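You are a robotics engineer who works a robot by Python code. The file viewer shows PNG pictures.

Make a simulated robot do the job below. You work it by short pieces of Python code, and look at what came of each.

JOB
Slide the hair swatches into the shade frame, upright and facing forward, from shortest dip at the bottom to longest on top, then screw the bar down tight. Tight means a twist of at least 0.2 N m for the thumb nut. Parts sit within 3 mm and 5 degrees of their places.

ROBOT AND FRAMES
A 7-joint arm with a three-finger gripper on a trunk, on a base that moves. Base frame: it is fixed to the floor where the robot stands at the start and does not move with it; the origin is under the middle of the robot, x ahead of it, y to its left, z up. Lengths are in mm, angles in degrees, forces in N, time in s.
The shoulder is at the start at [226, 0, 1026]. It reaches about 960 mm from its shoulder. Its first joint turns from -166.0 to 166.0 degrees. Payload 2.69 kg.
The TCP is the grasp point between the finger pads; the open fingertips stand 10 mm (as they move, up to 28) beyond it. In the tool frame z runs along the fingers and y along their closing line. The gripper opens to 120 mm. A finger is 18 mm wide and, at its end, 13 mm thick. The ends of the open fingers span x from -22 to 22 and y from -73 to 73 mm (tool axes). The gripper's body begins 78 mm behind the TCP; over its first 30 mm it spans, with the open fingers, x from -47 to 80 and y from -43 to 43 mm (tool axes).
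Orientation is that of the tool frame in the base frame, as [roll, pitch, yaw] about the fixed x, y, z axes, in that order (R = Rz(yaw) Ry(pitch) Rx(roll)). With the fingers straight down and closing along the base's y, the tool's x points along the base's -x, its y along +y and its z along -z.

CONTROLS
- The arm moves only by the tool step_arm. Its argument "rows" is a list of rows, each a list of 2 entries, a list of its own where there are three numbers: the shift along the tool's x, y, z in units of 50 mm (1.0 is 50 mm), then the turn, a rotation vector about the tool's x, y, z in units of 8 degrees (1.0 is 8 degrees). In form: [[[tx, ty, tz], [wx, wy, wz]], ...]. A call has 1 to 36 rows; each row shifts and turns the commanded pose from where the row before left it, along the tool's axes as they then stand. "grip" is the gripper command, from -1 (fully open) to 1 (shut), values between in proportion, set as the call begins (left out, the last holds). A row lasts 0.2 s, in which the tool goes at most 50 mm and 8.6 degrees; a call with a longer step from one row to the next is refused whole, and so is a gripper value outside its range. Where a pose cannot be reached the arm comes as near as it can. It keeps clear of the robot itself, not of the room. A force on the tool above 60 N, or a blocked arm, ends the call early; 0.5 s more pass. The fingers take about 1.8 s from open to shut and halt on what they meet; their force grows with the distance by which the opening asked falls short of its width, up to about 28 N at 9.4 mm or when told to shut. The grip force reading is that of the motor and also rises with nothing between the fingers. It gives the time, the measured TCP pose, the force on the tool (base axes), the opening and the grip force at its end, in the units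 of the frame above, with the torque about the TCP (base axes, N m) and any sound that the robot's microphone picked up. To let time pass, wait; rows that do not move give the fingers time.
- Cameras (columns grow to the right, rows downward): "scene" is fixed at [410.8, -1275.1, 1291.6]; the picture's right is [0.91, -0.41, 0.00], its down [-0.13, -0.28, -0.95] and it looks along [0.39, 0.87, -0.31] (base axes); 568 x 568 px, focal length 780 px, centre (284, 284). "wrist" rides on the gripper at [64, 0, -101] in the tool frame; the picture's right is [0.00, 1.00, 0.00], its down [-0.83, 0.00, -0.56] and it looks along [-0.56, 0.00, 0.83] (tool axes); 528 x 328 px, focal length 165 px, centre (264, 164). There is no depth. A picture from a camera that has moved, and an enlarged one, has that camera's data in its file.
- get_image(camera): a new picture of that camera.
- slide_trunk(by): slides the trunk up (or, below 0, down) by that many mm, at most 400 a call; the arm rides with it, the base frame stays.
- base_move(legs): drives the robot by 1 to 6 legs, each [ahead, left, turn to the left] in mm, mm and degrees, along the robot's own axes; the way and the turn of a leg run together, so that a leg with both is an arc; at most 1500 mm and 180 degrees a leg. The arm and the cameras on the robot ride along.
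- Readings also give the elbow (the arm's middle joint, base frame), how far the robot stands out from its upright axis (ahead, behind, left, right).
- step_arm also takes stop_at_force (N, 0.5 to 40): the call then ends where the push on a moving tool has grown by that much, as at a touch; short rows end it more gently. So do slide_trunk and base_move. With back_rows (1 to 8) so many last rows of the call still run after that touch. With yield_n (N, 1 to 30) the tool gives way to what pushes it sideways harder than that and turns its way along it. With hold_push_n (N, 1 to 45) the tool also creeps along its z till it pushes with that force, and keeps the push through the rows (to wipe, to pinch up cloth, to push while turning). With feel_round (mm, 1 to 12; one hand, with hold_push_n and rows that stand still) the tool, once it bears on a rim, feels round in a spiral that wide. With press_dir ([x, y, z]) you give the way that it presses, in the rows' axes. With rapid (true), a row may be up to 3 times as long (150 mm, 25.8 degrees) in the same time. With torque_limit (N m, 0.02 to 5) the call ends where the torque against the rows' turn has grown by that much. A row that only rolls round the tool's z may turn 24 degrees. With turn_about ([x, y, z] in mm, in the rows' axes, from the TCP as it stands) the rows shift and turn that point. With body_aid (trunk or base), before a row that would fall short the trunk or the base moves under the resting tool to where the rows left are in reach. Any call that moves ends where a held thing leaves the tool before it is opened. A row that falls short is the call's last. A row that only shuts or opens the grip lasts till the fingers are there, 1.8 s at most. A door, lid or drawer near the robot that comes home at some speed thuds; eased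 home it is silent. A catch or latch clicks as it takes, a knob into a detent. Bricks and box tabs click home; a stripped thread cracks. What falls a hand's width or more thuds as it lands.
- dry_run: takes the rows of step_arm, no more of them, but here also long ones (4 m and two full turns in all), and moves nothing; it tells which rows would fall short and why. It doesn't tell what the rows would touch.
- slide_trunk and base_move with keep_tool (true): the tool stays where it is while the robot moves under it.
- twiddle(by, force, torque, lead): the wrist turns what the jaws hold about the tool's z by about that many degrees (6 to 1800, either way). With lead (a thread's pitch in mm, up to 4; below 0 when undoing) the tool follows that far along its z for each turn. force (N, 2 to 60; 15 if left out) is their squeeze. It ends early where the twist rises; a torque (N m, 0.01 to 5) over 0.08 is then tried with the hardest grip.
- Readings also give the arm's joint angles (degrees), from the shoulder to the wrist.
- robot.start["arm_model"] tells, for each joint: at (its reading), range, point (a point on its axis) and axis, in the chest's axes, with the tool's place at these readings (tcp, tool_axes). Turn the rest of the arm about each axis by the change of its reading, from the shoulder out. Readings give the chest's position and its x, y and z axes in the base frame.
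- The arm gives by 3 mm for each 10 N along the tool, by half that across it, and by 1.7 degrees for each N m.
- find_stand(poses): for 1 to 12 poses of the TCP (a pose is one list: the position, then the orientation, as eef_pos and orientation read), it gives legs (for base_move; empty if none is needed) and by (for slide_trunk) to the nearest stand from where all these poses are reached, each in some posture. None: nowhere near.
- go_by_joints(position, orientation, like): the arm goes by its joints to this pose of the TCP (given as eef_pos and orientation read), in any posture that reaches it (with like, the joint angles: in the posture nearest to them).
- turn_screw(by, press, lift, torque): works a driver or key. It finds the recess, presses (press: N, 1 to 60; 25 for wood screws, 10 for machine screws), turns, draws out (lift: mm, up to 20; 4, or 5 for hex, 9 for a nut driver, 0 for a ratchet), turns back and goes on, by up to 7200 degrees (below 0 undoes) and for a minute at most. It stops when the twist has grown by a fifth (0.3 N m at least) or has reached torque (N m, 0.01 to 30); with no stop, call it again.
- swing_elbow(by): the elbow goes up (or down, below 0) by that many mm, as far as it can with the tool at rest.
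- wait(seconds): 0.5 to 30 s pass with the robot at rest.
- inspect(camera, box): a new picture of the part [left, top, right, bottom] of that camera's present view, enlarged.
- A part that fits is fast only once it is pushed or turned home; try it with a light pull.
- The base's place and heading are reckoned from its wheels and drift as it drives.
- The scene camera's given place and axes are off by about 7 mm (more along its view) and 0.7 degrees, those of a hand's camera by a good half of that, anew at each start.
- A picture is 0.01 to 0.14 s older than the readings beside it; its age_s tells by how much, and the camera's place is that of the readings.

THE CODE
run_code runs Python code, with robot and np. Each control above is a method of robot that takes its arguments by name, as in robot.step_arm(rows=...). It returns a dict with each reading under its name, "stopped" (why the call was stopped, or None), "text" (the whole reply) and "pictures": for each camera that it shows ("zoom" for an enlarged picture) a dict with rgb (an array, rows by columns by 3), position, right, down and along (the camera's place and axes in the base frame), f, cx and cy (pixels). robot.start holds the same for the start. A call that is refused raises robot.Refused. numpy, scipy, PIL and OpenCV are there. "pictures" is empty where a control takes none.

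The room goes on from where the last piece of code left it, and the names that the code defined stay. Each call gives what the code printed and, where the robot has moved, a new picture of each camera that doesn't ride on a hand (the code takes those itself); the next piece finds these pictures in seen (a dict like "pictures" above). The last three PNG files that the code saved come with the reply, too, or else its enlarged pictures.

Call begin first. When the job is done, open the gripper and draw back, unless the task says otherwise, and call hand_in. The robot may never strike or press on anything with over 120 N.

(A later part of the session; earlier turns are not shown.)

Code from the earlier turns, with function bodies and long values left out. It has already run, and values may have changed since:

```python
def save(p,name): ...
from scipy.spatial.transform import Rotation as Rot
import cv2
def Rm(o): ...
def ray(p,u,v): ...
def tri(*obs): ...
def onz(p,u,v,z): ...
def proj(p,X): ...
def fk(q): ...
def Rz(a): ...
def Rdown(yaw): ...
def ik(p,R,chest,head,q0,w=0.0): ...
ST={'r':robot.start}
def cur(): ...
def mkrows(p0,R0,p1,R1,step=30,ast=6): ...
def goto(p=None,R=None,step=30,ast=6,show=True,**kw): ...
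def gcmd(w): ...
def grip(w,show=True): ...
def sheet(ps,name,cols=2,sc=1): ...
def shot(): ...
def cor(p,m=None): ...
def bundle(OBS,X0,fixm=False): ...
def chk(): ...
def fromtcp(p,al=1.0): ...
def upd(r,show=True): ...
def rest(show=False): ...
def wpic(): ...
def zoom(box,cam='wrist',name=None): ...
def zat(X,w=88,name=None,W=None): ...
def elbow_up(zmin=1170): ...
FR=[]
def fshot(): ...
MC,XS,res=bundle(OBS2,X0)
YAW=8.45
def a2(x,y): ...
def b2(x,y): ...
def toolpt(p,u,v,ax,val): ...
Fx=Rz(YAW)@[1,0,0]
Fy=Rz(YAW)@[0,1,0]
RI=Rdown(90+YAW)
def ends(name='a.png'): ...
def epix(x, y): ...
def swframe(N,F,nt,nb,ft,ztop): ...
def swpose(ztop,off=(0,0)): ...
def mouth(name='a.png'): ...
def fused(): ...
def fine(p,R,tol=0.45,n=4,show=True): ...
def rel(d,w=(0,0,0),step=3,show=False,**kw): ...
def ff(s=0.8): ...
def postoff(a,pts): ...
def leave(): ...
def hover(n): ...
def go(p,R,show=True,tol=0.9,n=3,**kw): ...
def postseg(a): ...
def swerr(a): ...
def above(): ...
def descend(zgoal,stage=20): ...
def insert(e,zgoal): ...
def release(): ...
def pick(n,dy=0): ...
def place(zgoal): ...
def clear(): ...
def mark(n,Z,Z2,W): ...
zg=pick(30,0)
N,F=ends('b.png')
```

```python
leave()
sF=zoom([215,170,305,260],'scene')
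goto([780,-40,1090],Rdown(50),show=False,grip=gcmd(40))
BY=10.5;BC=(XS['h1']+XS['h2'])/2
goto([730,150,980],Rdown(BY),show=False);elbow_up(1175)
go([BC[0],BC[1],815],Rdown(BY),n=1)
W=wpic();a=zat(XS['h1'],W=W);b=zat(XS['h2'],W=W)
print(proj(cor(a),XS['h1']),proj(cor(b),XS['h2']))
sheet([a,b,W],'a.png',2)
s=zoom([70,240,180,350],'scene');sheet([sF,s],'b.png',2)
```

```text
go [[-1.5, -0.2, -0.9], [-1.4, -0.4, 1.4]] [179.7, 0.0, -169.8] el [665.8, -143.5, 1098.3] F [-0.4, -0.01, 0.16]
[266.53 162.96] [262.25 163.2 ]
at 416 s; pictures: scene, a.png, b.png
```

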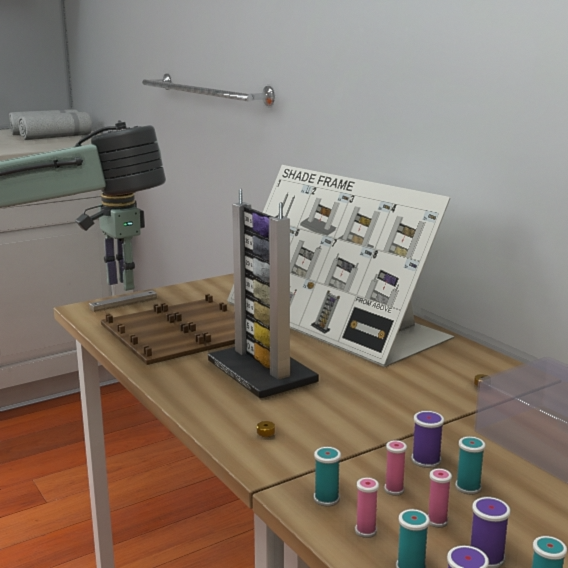

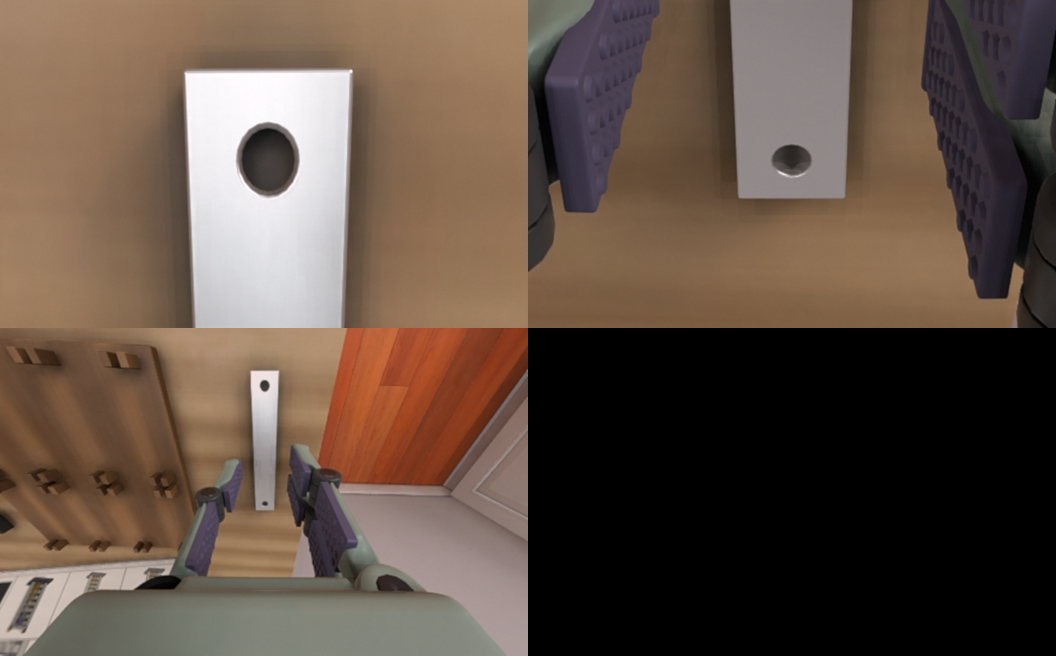

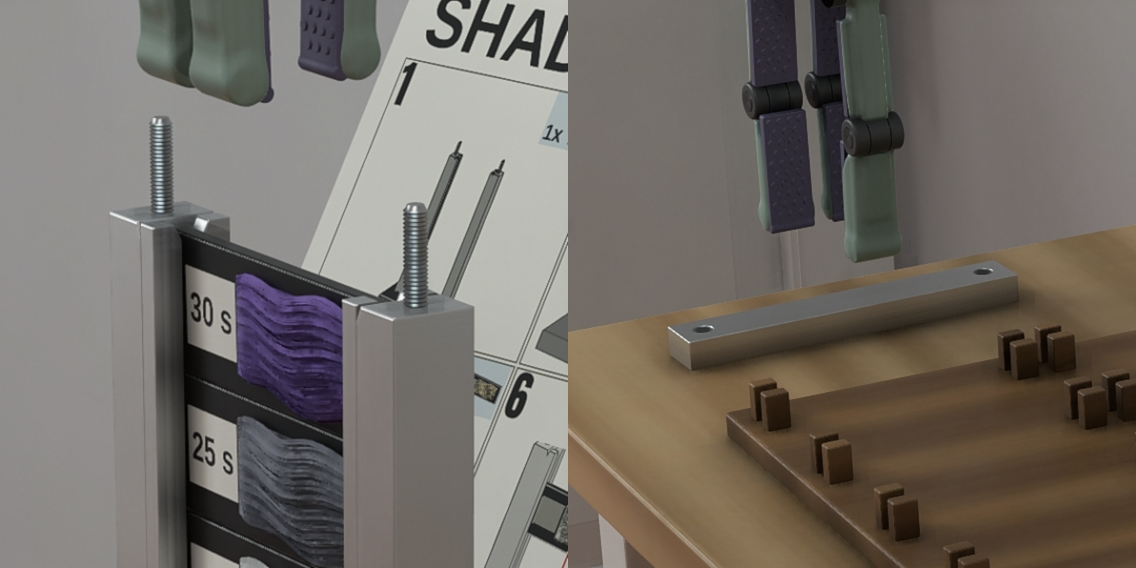

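```python
print(onz(cor(a),184,70,760.1)-onz(cor(a),353,70,760.1),onz(cor(a),239,160,760.1)-onz(cor(a),297,160,760.1))
A1=onz(cor(a),268,160,760.1);A2=onz(cor(b),263.5,160.5,760.1);print(A1,A2,np.linalg.norm(A1-A2),np.degrees(np.arctan2(*(A2-A1)[1::-1])))
BC=(A1+A2)/2
grip(34,False)
go([BC[0],BC[1],786],Rdown(BY),n=1,step=10)
r=rel([0,0,-16],step=1.5,stop_at_force=2.5,show=True);rest(True)
s=zoom([70,240,180,350],'scene',name='b.png')
```

```text
[  3.85 -21.24   0.  ] [ 1.38 -7.6   0.  ]
[660.55 200.18 760.1 ] [776.44 221.76 760.1 ] 117.88811316139794 10.547240743463602
go [[-0.0, -1.1, -3.0], [-0.7, 0.9, 1.1]] [180.0, -0.1, -169.7] el [667.3, -140.7, 1087.4] F [0.08, 0.19, 0.09]
t 421.0 p [718.0, 211.0, 777.6] o [180.0, -0.1, -169.7] F [1.0, -0.1, -0.1] M [-0.05, -0.01, 0.02] w 34.1 ff 0.0 el [669.8, -141.8, 1084.5] stop stopped in row 7: the force on the tool changed by as much as was asked; the commanded pose now lies on the row's line, as far along as the tool got
    ["stopped in row 7: the force on the tool changed by as much as was asked; the commanded pose now lies on the row's line, as far along as the tool got"]
t 421.5 p [718.0, 211.0, 777.6] o [180.0, -0.1, -169.7] F [0.8, 0.6, 0.3] M [-0.04, -0.02, -0.01] w 34.1 ff 0.1 el [669.8, -141.8, 1084.5] stop None
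    ['mean force: [0.08, -0.05, 0.44]']
at 421 s; pictures: scene, b.png
```

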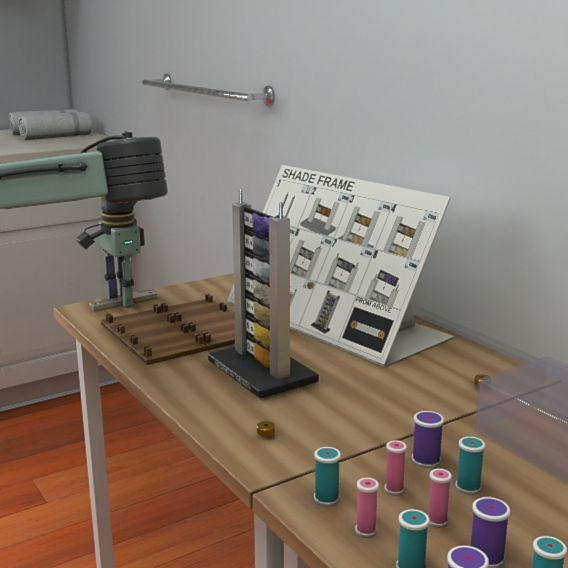

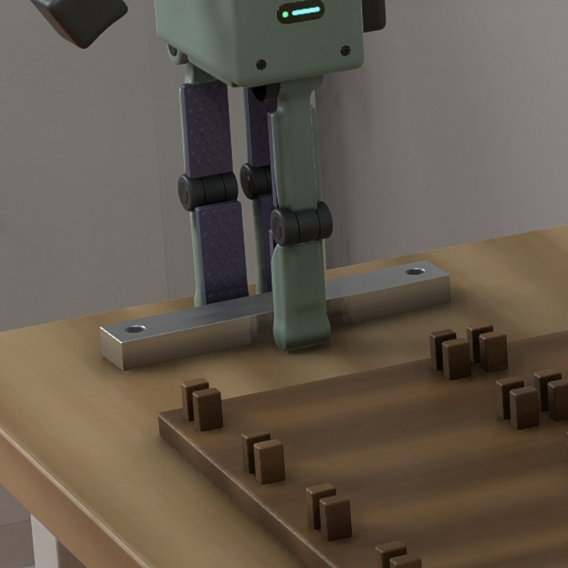

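```python
rel([0,0,1.0],show=True);rest(True)
grip(0);rest(True)
zb=cur()[0][2]-760.1
a0=zoom([220,40,308,95]);b0=zoom([220,165,308,220])
rel([0,0,30],step=5,show=True);rest(True)
a=zoom([220,40,308,95]);b=zoom([220,165,308,220])
sheet([a0,b0,a,b],'a.png',2);print(zb)
s=zoom([70,220,180,330],'scene',name='b.png')
```

```text
t 421.9 p [718.7, 211.0, 780.0] o [180.0, 0.0, -169.7] F [0.6, 0.6, 0.2] M [-0.03, 0.01, 0.03] w 34.1 ff 0.1 el [669.8, -141.8, 1084.5] stop None
t 422.4 p [718.7, 210.9, 780.0] o [180.0, -0.1, -169.7] F [0.4, 0.2, 0.1] M [0.0, 0.02, 0.03] w 34.1 ff 0.0 el [669.8, -141.8, 1084.5] stop None
    ['mean force: [-0.21, 0.06, 0.07]']
t 423.2 p [718.7, 210.9, 780.0] o [180.0, -0.1, -169.7] F [0.5, 0.2, -0.1] M [0.01, -0.02, -0.03] w 22.0 ff 27.9 el [669.8, -141.8, 1084.5] stop None
    ['mean force: [-0.19, -0.01, -0.15]']
t 423.7 p [718.7, 210.9, 780.0] o [180.0, -0.1, -169.7] F [1.2, 0.0, 0.7] M [0.0, -0.04, 0.01] w 22.0 ff 27.7 el [669.8, -141.8, 1084.5] stop None
    ['mean force: [-0.41, -0.43, 0.4]']
t 425.3 p [719.4, 210.1, 809.7] o [180.0, -0.1, -169.7] F [-0.1, -0.2, -1.5] M [0.01, -0.01, 0.02] w 22.0 ff 27.6 el [669.6, -143.2, 1099.2] stop None
t 425.8 p [719.3, 210.2, 809.6] o [180.0, -0.1, -169.7] F [0.6, 0.0, -0.6] M [-0.01, -0.01, 0.01] w 22.0 ff 28.6 el [669.6, -143.2, 1099.2] stop None
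    ['mean force: [-0.07, -0.06, -0.9]']
19.899999999999977
at 426 s; pictures: scene, a.png, b.png
```

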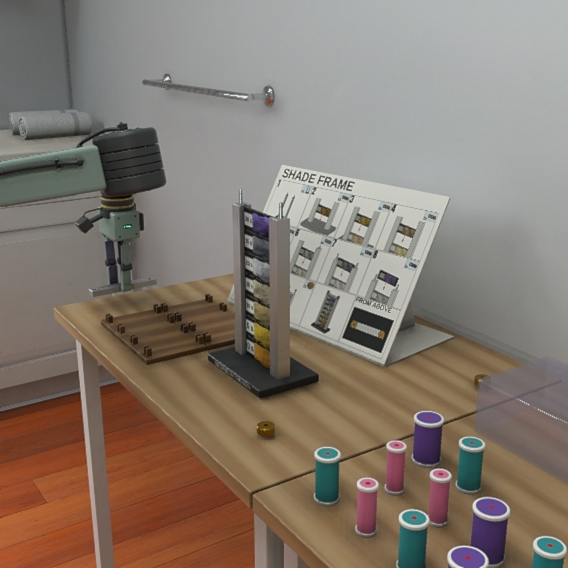

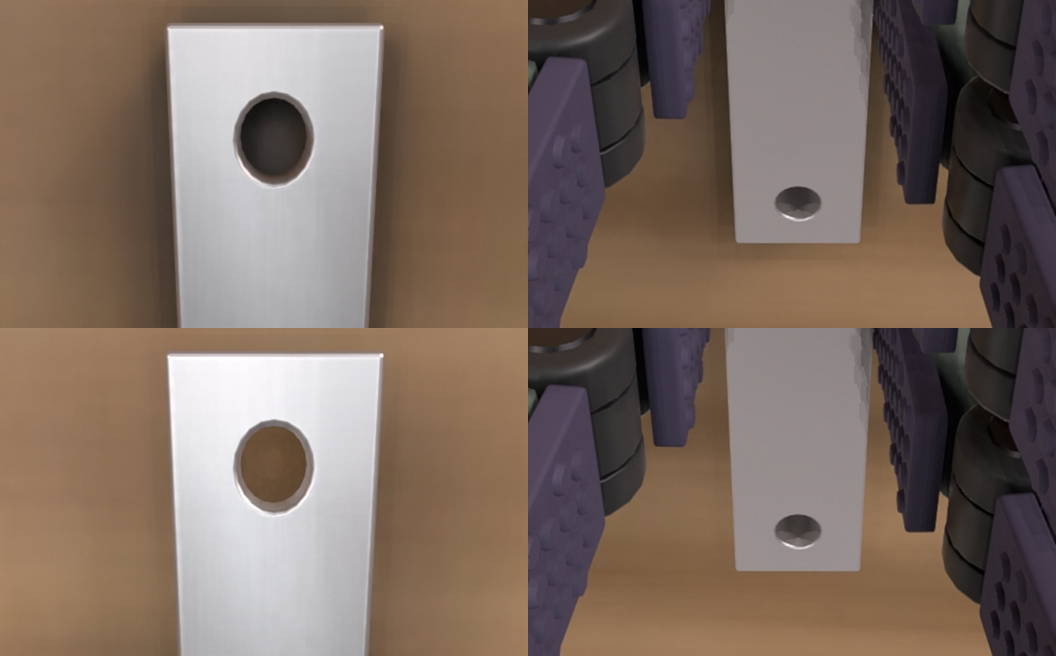

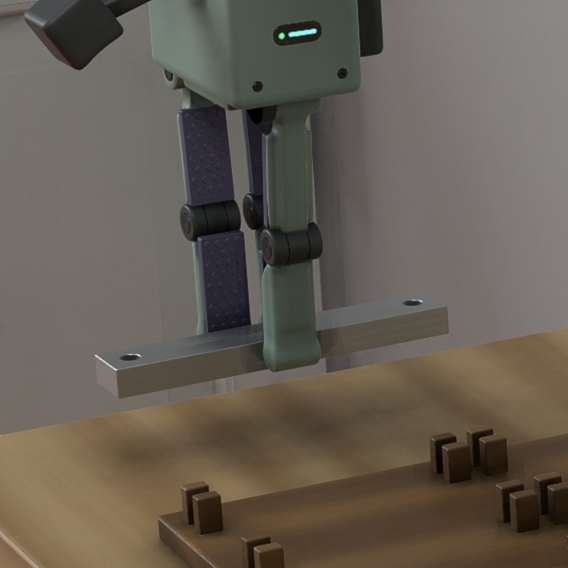

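```python
n_=toolpt(a,274,139,2,zb);f_=toolpt(b,270,203,2,zb);print(n_,f_,np.linalg.norm(n_-f_))
ex=(n_-f_)/np.linalg.norm(n_-f_);ez=np.array([0,0,1.]);SR=np.array([ex,np.cross(ez,ex),ez]).T;SO=(n_+f_)/2;HN=n_;HF=f_
print(np.degrees(Rot.from_matrix(SR).as_rotvec()))
goto([730,150,1000],Rdown(BY),show=False);elbow_up(1175)
goto([750,-50,1097],Rdown(50),show=False);elbow_up(1175)
p,R=swpose(1043.2+10+16)
go(p-Fx*40,R,n=1)
W=wpic();u=zat(XS['s1'],W=W);v=zat(XS['s2'],W=W);print(proj(cor(u),XS['s1']),proj(cor(v),XS['s2']))
go(p,R,n=1,step=15)
a=zoom([220,40,308,95]);b=zoom([220,165,308,220])
sheet([u,v,a,b],'a.png',2)
s=zoom([205,140,315,250],'scene',name='b.png')
```

```text
[57.75  0.95 19.9 ] [-61.69   0.93  19.9 ] 119.43611866148785
[0.   0.   0.01]
go [[0.9, -0.5, -2.5], [-0.1, -1.8, -0.9]] [-179.7, 0.1, -81.6] el [486.6, -261.2, 1166.7] F [0.15, 0.07, -0.82]
[262.64 160.79] [265.54 164.28]
go [[-1.5, 2.1, 1.2], [-1.0, 0.6, 1.0]] [179.7, -0.2, -81.6] el [523.2, -245.8, 1169.6] F [-0.31, -0.1, -0.51]
at 437 s; pictures: scene, a.png, b.png
```

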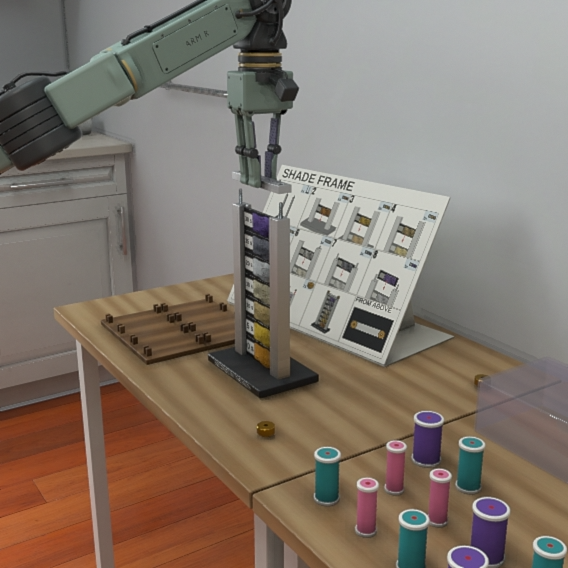

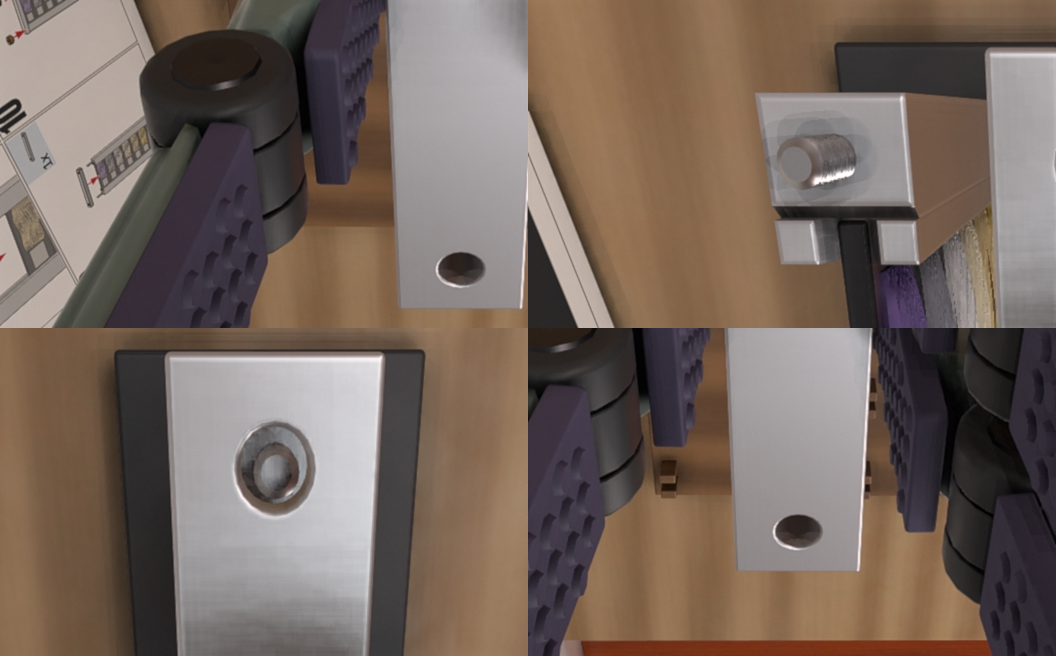

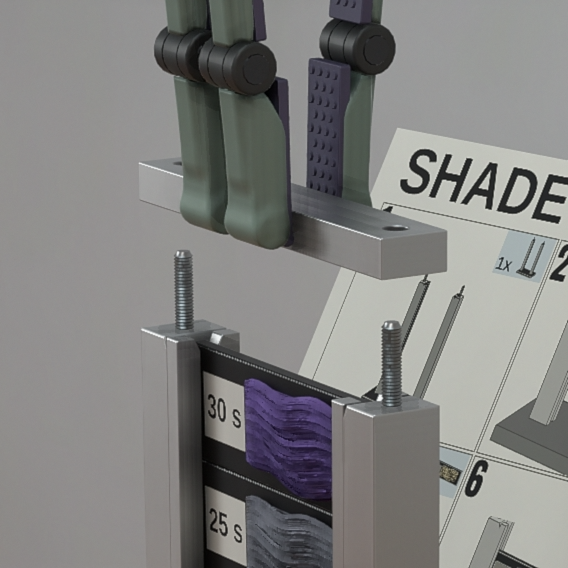

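```python
def studerr(a,u,v):
    t,R=a['tcp'];s=toolpt(a,u,v,2,t[2]-1043.2);e=R@(np.r_[HN[:2],s[2]]-s)
    rv=np.degrees(Rot.from_matrix(R@SR@RI.T).as_rotvec())
    print('hole minus stud (frame axes)',e@Fx,e@Fy,'gap',s[2]-29,'rot',rv);return e*[1,1,0],rv,s[2]-29
e,rv,g=studerr(a,274,141)
rel(-0.7*e+[0,0,3-g],-0.6*rv);rest(True)
def holepic():
    a=zoom([222,35,310,90]);im=cv2.resize(a['rgb'][90:250,185:345],None,fx=3.5,fy=3.5,interpolation=cv2.INTER_CUBIC)
    s=zoom([215,160,305,250],'scene');sheet([im,s],'a.png',2);return a
def hp(x,y): return 185+x/3.5,90+y/3.5
a=holepic()
```

```text
hole minus stud (frame axes) -0.03091830347512839 -1.3552966260112889 gap 15.899999999999864 rot [-0.24  0.27 -0.06]
t 438.9 p [847.1, -207.6, 1075.8] o [180.0, 0.3, -81.5] F [0.1, 0.8, -0.8] M [-0.01, 0.0, 0.04] w 22.0 ff 27.8 el [521.5, -254.0, 1162.3] stop None
    ['mean force: [-0.12, -0.22, -1.08]']
at 439 s; pictures: scene, a.png
```

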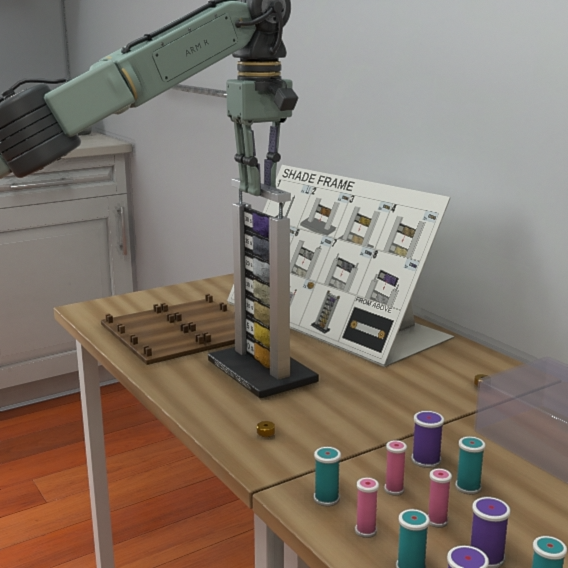

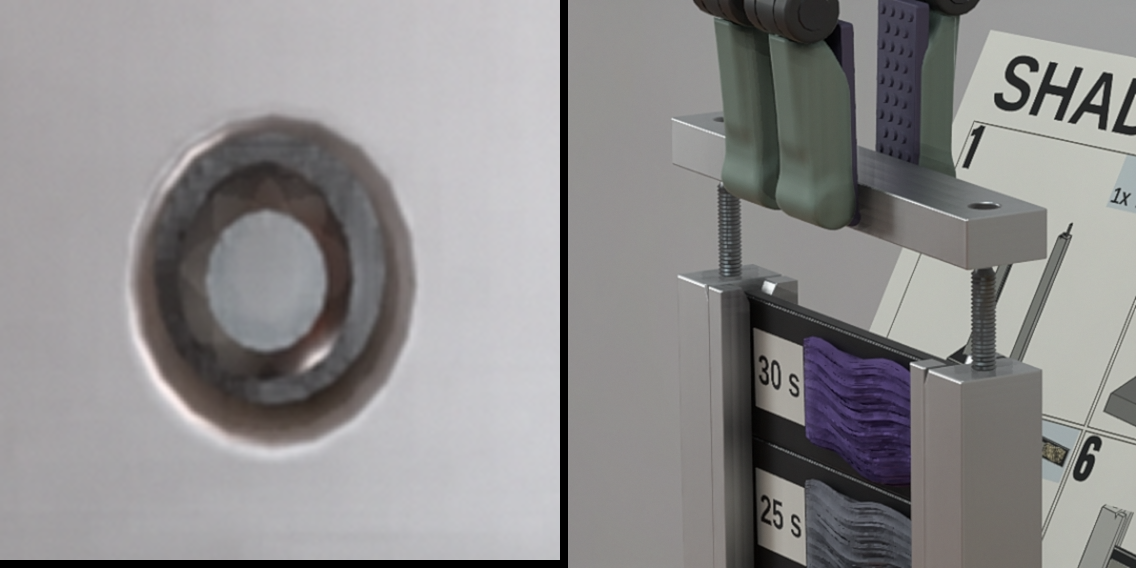

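```python
e,rv,g=studerr(a,*hp(267,281))
r=rel(-0.6*e+[0,0,-14],step=2,stop_at_force=3,show=True);F=ff()
a=holepic()
```

```text
hole minus stud (frame axes) -1.2573659087004825 0.13687794915210663 gap 3.599999999999909 rot [0.3  0.04 0.04]
t 441.0 p [848.4, -208.2, 1065.3] o [179.9, 0.3, -81.5] F [-0.8, 0.5, -1.7] M [-0.02, 0.02, 0.05] w 22.0 ff 27.4 el [519.0, -251.7, 1154.0] stop stopped in row 8: the force on the tool changed by as much as was asked; the commanded pose now lies on the row's line, as far along as the tool got
    ["stopped in row 8: the force on the tool changed by as much as was asked; the commanded pose now lies on the row's line, as far along as the tool got"]
p [848.4, -208.2, 1065.3] o [179.9, 0.3, -81.5] Fframe [-0.5   0.04 -1.16] M [0.02, -0.01, 0.03]
at 442 s; pictures: scene, a.png
```

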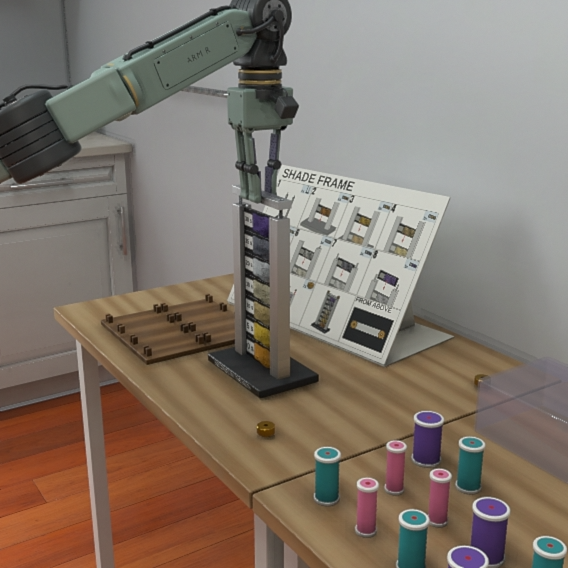

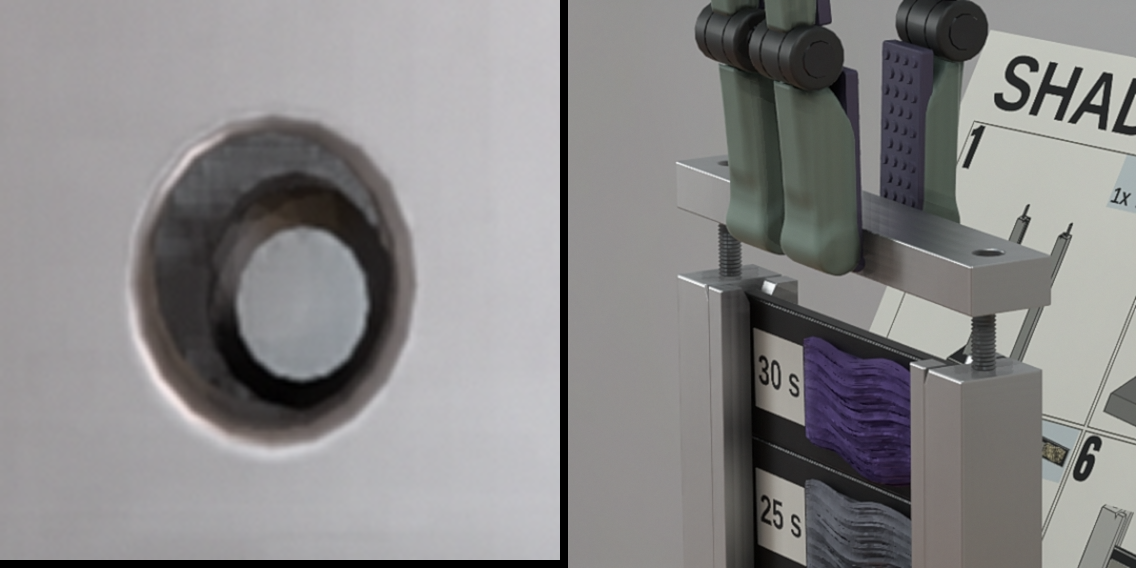

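```python
rel(-0.6*Fx+0.5*Fy+[0,0,-10],step=2,stop_at_force=3.5,show=True);F=ff()
for i in range(4):
    if F[2]>1 or cur()[0][2]<1047: break
    c=np.where(np.abs(F[:2])>0.9,np.clip(0.5*F[:2],-1.3,1.3),0)
    rel(Fx*c[0]+Fy*c[1]+[0,0,max(-10,1045-cur()[0][2])],step=1.5,stop_at_force=3.5);F=ff()
a=holepic()
```

```text
t 443.5 p [847.2, -205.7, 1056.0] o [179.9, 0.4, -81.5] F [-1.6, -0.6, -0.8] M [-0.02, 0.03, 0.01] w 22.0 ff 28.1 el [511.6, -255.3, 1161.6] stop None
p [847.2, -205.7, 1055.7] o [179.9, 0.4, -81.5] Fframe [-0.4  -0.11 -0.82] M [-0.01, 0.02, 0.01]
    ["stopped in row 7: the force on the tool changed by as much as was asked; the commanded pose now lies on the row's line, as far along as the tool got"]
p [848.9, -207.0, 1049.2] o [179.8, 0.2, -81.6] Fframe [-0.27  0.36 -0.37] M [-0.08, 0.0, 0.0]
    ["stopped in row 3: the force on the tool changed by as much as was asked; the commanded pose now lies on the row's line, as far along as the tool got"]
p [848.5, -207.9, 1048.5] o [179.9, 0.1, -81.4] Fframe [-0.3  -0.44  0.38] M [-0.13, 0.0, 0.03]
    ["stopped in row 3: the force on the tool changed by as much as was asked; the commanded pose now lies on the row's line, as far along as the tool got"]
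p [848.5, -207.5, 1049.5] o [179.9, 0.1, -81.4] Fframe [ 0.06 -0.54  0.52] M [-0.1, -0.01, 0.02]
    ["stopped in row 3: the force on the tool changed by as much as was asked; the commanded pose now lies on the row's line, as far along as the tool got"]
p [846.1, -207.4, 1049.3] o [179.9, 0.2, -81.4] Fframe [-0.02  0.29  0.04] M [-0.04, 0.04, 0.0]
at 453 s; pictures: scene, a.png
```

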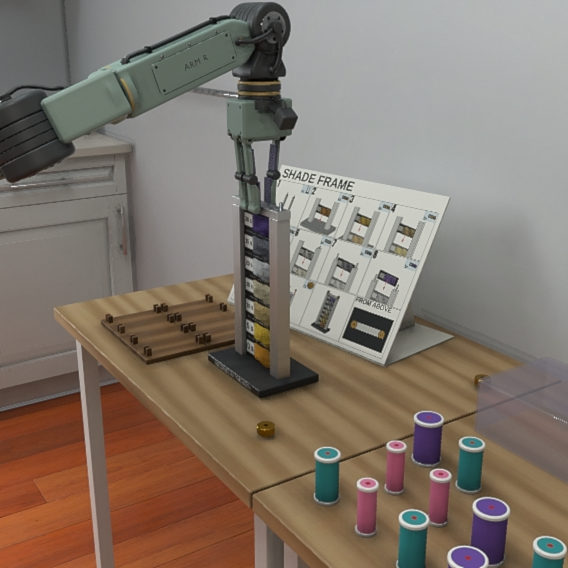

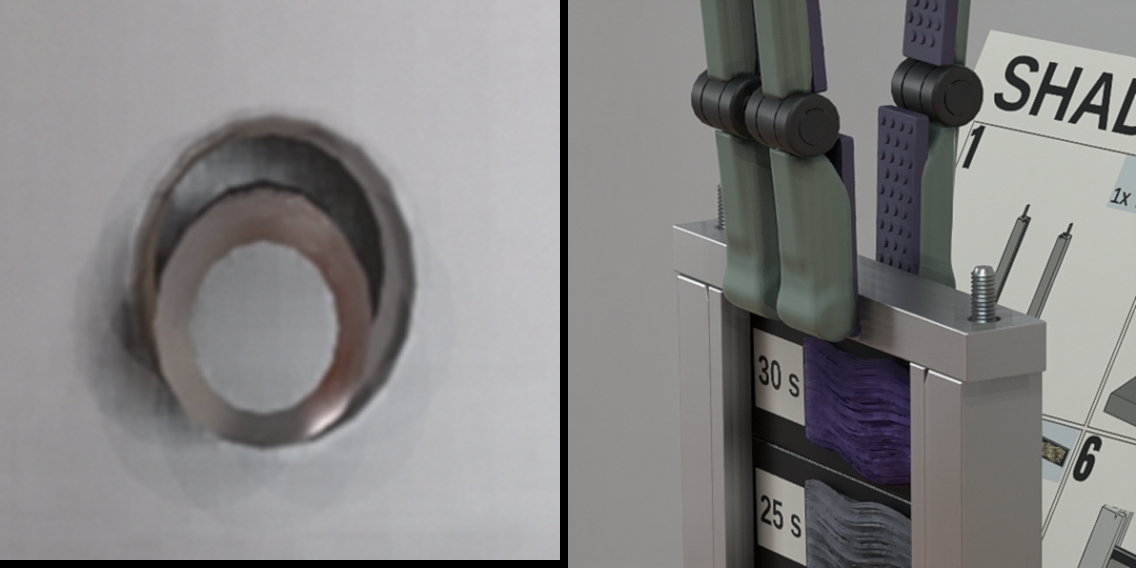

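```python
grip(44);rest()
leave()
sF=zoom([215,170,305,260],'scene')
N1=onz(cor(FR[1][2]),170,18,765);print(N1,tri((cor(FR[1][2]),170,18),(cor(FR[0][2]),175,60)))
N2,e=tri((cor(FR[0][1]),147,180),(cor(FR[1][2]),188,168));print(N2,e, onz(cor(FR[0][1]),147,180,767))
p=np.array([N1[0],N1[1],1090])
print(robot.dry_run(rows=mkrows(*cur(),p,Rdown(10),100,30)+[[[0,0,6.2],[0,0,0]]])['text'])
sheet([sF],'a.png',1)
```

```text
t 453.4 p [846.1, -207.4, 1049.3] o [179.9, 0.2, -81.4] F [-0.2, 0.2, 0.1] M [-0.01, 0.01, -0.02] w 43.7 ff 0.1 el [514.0, -258.3, 1156.7] stop None
    ['mean force: [0.22, 0.02, -0.14]']
[ 771.63 -397.8   765.  ] (array([ 772.3 , -393.16,  775.39]), [0.1, 0.1])
[1124.03 -386.14  781.96] [2.8, 2.8] [1139.26 -396.03  767.  ]
every row is in reach
at 456 s; pictures: scene, a.png
```

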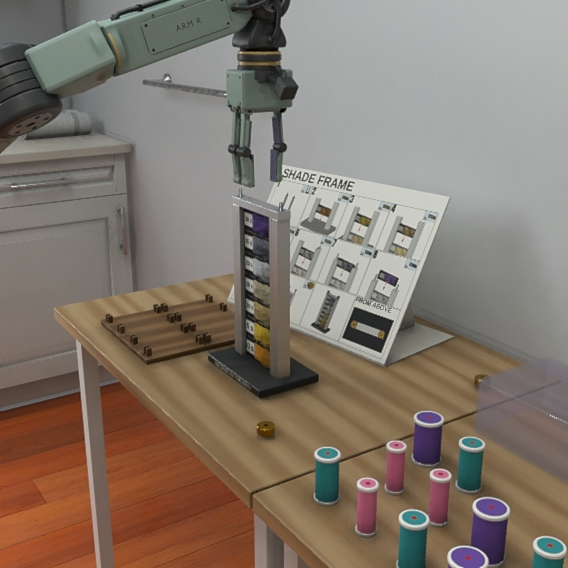

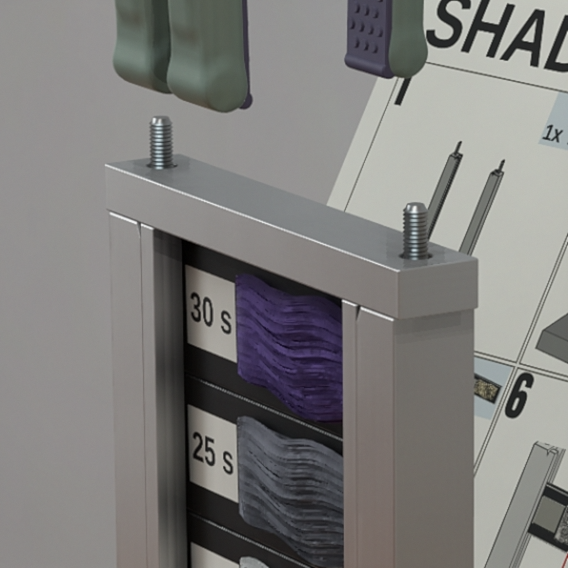

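```python
goto([775,-380,1085],Rdown(10),show=False)
goto([772,-398,900],Rdown(10),show=False);elbow_up(1120)
go([772,-398,860],Rdown(10),n=0)
N1=np.array([772,-398,766.])
W=wpic();a=zat(N1,W=W)
go([790,-398,815],Rdown(10),n=0)
W2=wpic();b=zat(N1,W=W2);print(ST['r']['joint angles'])
sheet([a,b,W,W2],'a.png',2)
```

```text
['out of reach, approached as far as the arm can: row 1']
go [[0.7, 1.0, 0.0]] [-179.7, 0.1, -169.9] el [428.3, -287.9, 1134.9] F [-0.1, 0.5, -0.06]
go [[-1.5, -1.5, 0.9]] [179.5, -0.1, -169.9] el [445.9, -294.7, 1108.0] F [-0.05, -0.29, -0.23]
[82.1, 104.9, -106.3, 73.9, 109.5, -79.2, -22.3]
at 465 s; pictures: scene, a.png
```

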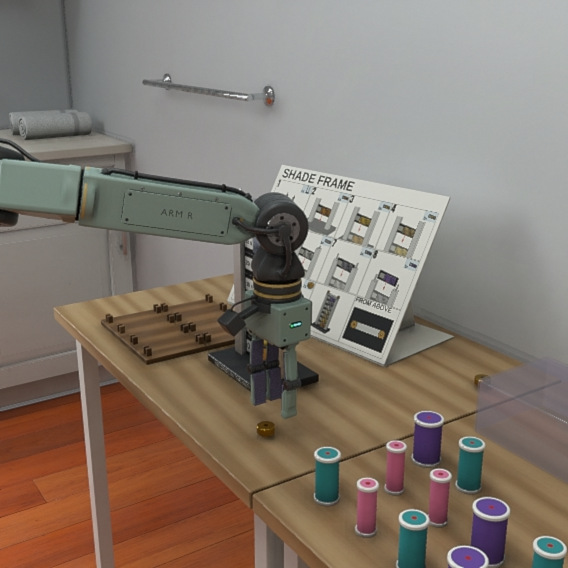

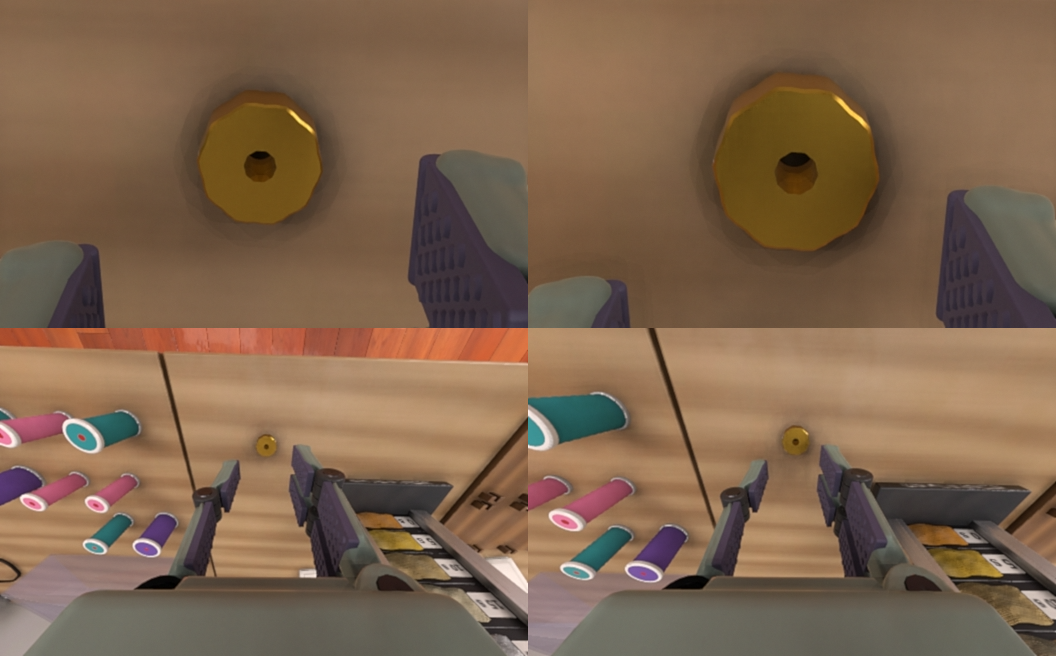

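```python
go([772,-398,830],Rdown(100),n=0)
W3=wpic();c_=zat(N1,W=W3)
sheet([b,c_],'a.png',2,1.6)
for z in (764,766,768): print(z,onz(cor(a),260,166,z),onz(cor(b),269,173,z))
```

```text
go [[2.1, -0.3, -2.8]] [-179.9, -0.2, -80.4] el [421.5, -297.1, 1094.2] F [0.25, -0.31, 0.66]
764 [ 773.76 -398.09  764.  ] [ 773.99 -396.87  764.  ]
766 [ 773.11 -398.21  766.  ] [ 773.42 -397.02  766.  ]
768 [ 772.47 -398.32  768.  ] [ 772.84 -397.17  768.  ]
at 469 s; pictures: scene, a.png
```

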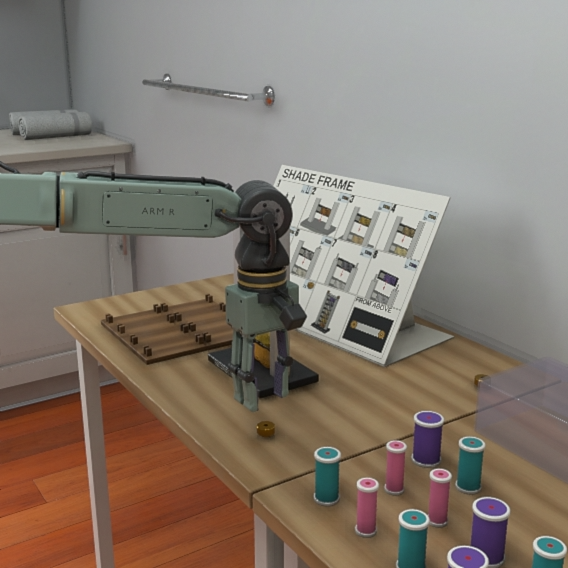

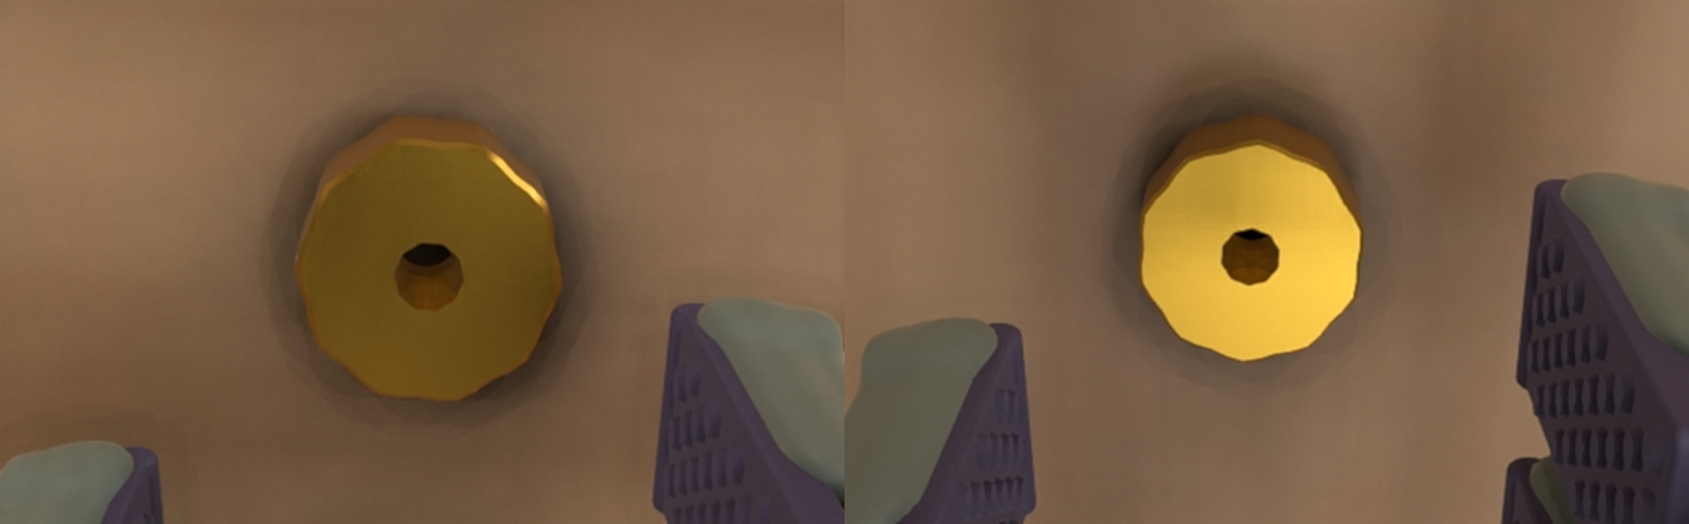

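```python
x,e=tri((cor(a),260,166),(cor(b),268.4,172.8),(cor(c_),253.3,160));print(x,e)
print(np.linalg.norm(onz(cor(c_),(1259-844.8)/1.6,144/1.6,x[2])-onz(cor(c_),(1246-844.8)/1.6,360/1.6,x[2])))
N1=x
RN=Rdown(96.3)
grip(38,False)
go([N1[0],N1[1],800],RN,n=1,step=10)
go([N1[0],N1[1],782],RN,n=2,step=6,tol=1.2)
a=zoom([220,100,308,155]);s=zoom([225,370,305,450],'scene')
sheet([a,s],'a.png',2)
```

```text
[ 773.7  -397.67  764.19] [0.4, 0.7, 0.3]
25.053468298247708
go [[-0.3, 1.1, 0.2], [-0.3, 1.1, 0.2]] [-179.9, -0.1, -83.4] el [428.4, -301.1, 1082.8] F [-0.04, -0.29, 0.18]
go [[0.1, -1.8, 1.1], [-1.3, -1.9, -0.8], [0.9, -0.5, -0.1]] [-179.8, 0.0, -84.0] el [424.8, -301.9, 1073.4] F [-0.01, 0.07, 0.51]
at 475 s; pictures: scene, a.png
```

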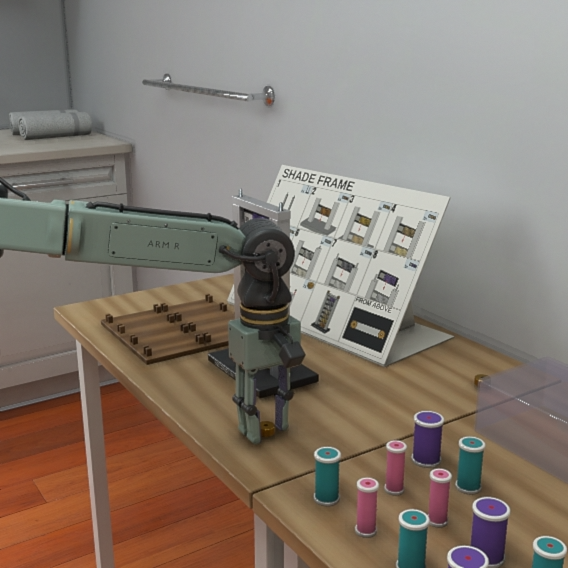

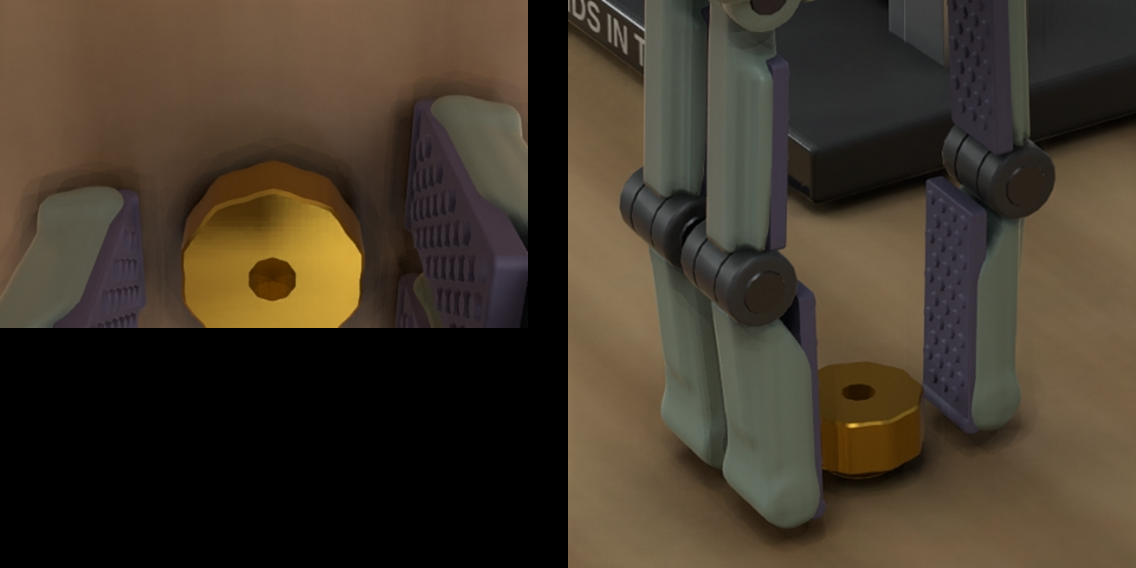

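```python
print(toolpt(a,272,279,2,cur()[0][2]-764.3))
grip(0);rest(True)
zn=cur()[0][2]-764.3
a0=zoom([220,115,308,170])
rel([0,0,30],step=5,show=True);rest(True)
a=zoom([220,115,308,170]);s=zoom([225,355,305,435],'scene')
sheet([np.vstack([a0['rgb'],a['rgb']]),s],'a.png',2);print(zn)
```

```text
[ 0.55 -0.01 17.8 ]
t 476.0 p [772.9, -397.2, 782.0] o [-179.9, 0.0, -84.0] F [0.6, -0.2, -1.1] M [-0.03, -0.02, -0.02] w 24.8 ff 27.6 el [424.8, -301.9, 1073.4] stop None
    ['mean force: [-0.15, 0.11, 0.07]']
t 476.5 p [772.8, -397.2, 782.0] o [-179.8, 0.0, -84.0] F [0.2, -0.2, -0.3] M [0.0, 0.0, -0.02] w 24.8 ff 27.9 el [424.8, -301.9, 1073.4] stop None
    ['mean force: [0.12, -0.23, -0.08]']
t 478.0 p [774.2, -397.8, 810.8] o [-179.8, 0.0, -84.0] F [0.1, 0.0, 0.3] M [0.0, 0.03, -0.05] w 24.8 ff 28.1 el [428.5, -300.2, 1089.9] stop None
t 478.5 p [774.2, -397.9, 810.7] o [-179.8, 0.0, -84.0] F [-0.9, 0.0, -0.1] M [0.01, 0.01, -0.03] w 24.8 ff 27.7 el [428.5, -300.2, 1089.9] stop None
    ['mean force: [-0.11, -0.01, -0.19]']
17.700000000000045
at 479 s; pictures: scene, a.png
```

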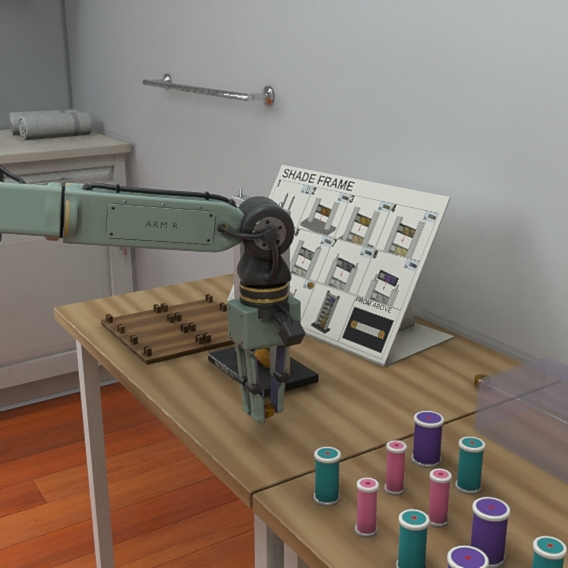

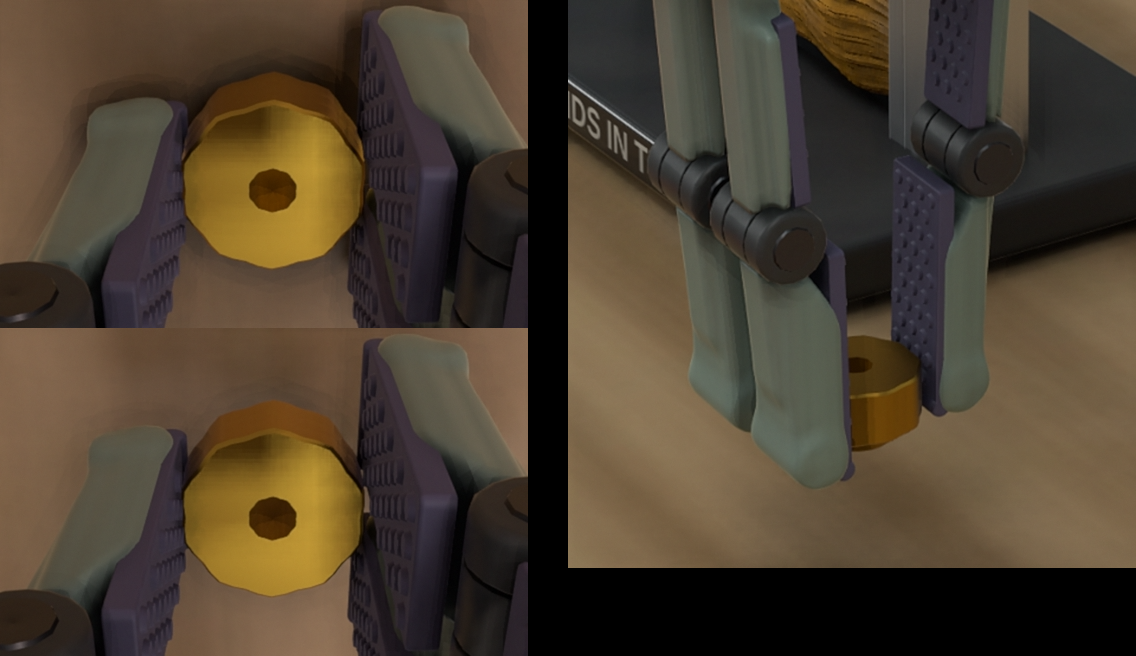

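```python
NT=toolpt(a,273,190,2,zn);print(NT)
goto([765,-390,950],RN,show=False)
goto([760,-330,1090],Rdown(60),show=False);elbow_up(1175)
RS=Rdown(YAW-90)
goto([780,-200,1100],Rdown(-10),show=False)
S1=XS['s1']-0.6*Fy
go(np.r_[S1[:2],1102]+Fy*14,RS,n=1);print(ST['r']['joint angles'])
W=wpic();a=zoom([220,100,308,155])
print(proj(cor(a),S1))
go(np.r_[S1[:2],1102]-Fy*14,RS,n=1)
b=zoom([220,85,308,140]);print(proj(cor(b),S1))
s=zoom([205,140,295,230],'scene')
sheet([np.vstack([a['rgb'],b['rgb']]),s],'a.png',2)
```

```text
[ 0.31  1.05 17.7 ]
    ['out of reach, approached as far as the arm can: row 1']
go [[-0.0, 0.5, -0.5], [-0.0, 0.5, -0.6]] [179.7, 0.3, 98.7] el [510.2, -226.9, 1208.1] F [0.14, 0.13, -0.44]
[69.5, 119.7, -73.8, 81.1, 118.3, -108.2, 101.9]
[275.19 237.45]
go [[-0.8, -0.5, 0.3], [0.1, -0.2, -1.2]] [-179.8, -0.3, 98.2] el [512.1, -228.1, 1201.5] F [-0.32, 0.21, -0.63]
[271.53 176.44]
at 491 s; pictures: scene, a.png
```

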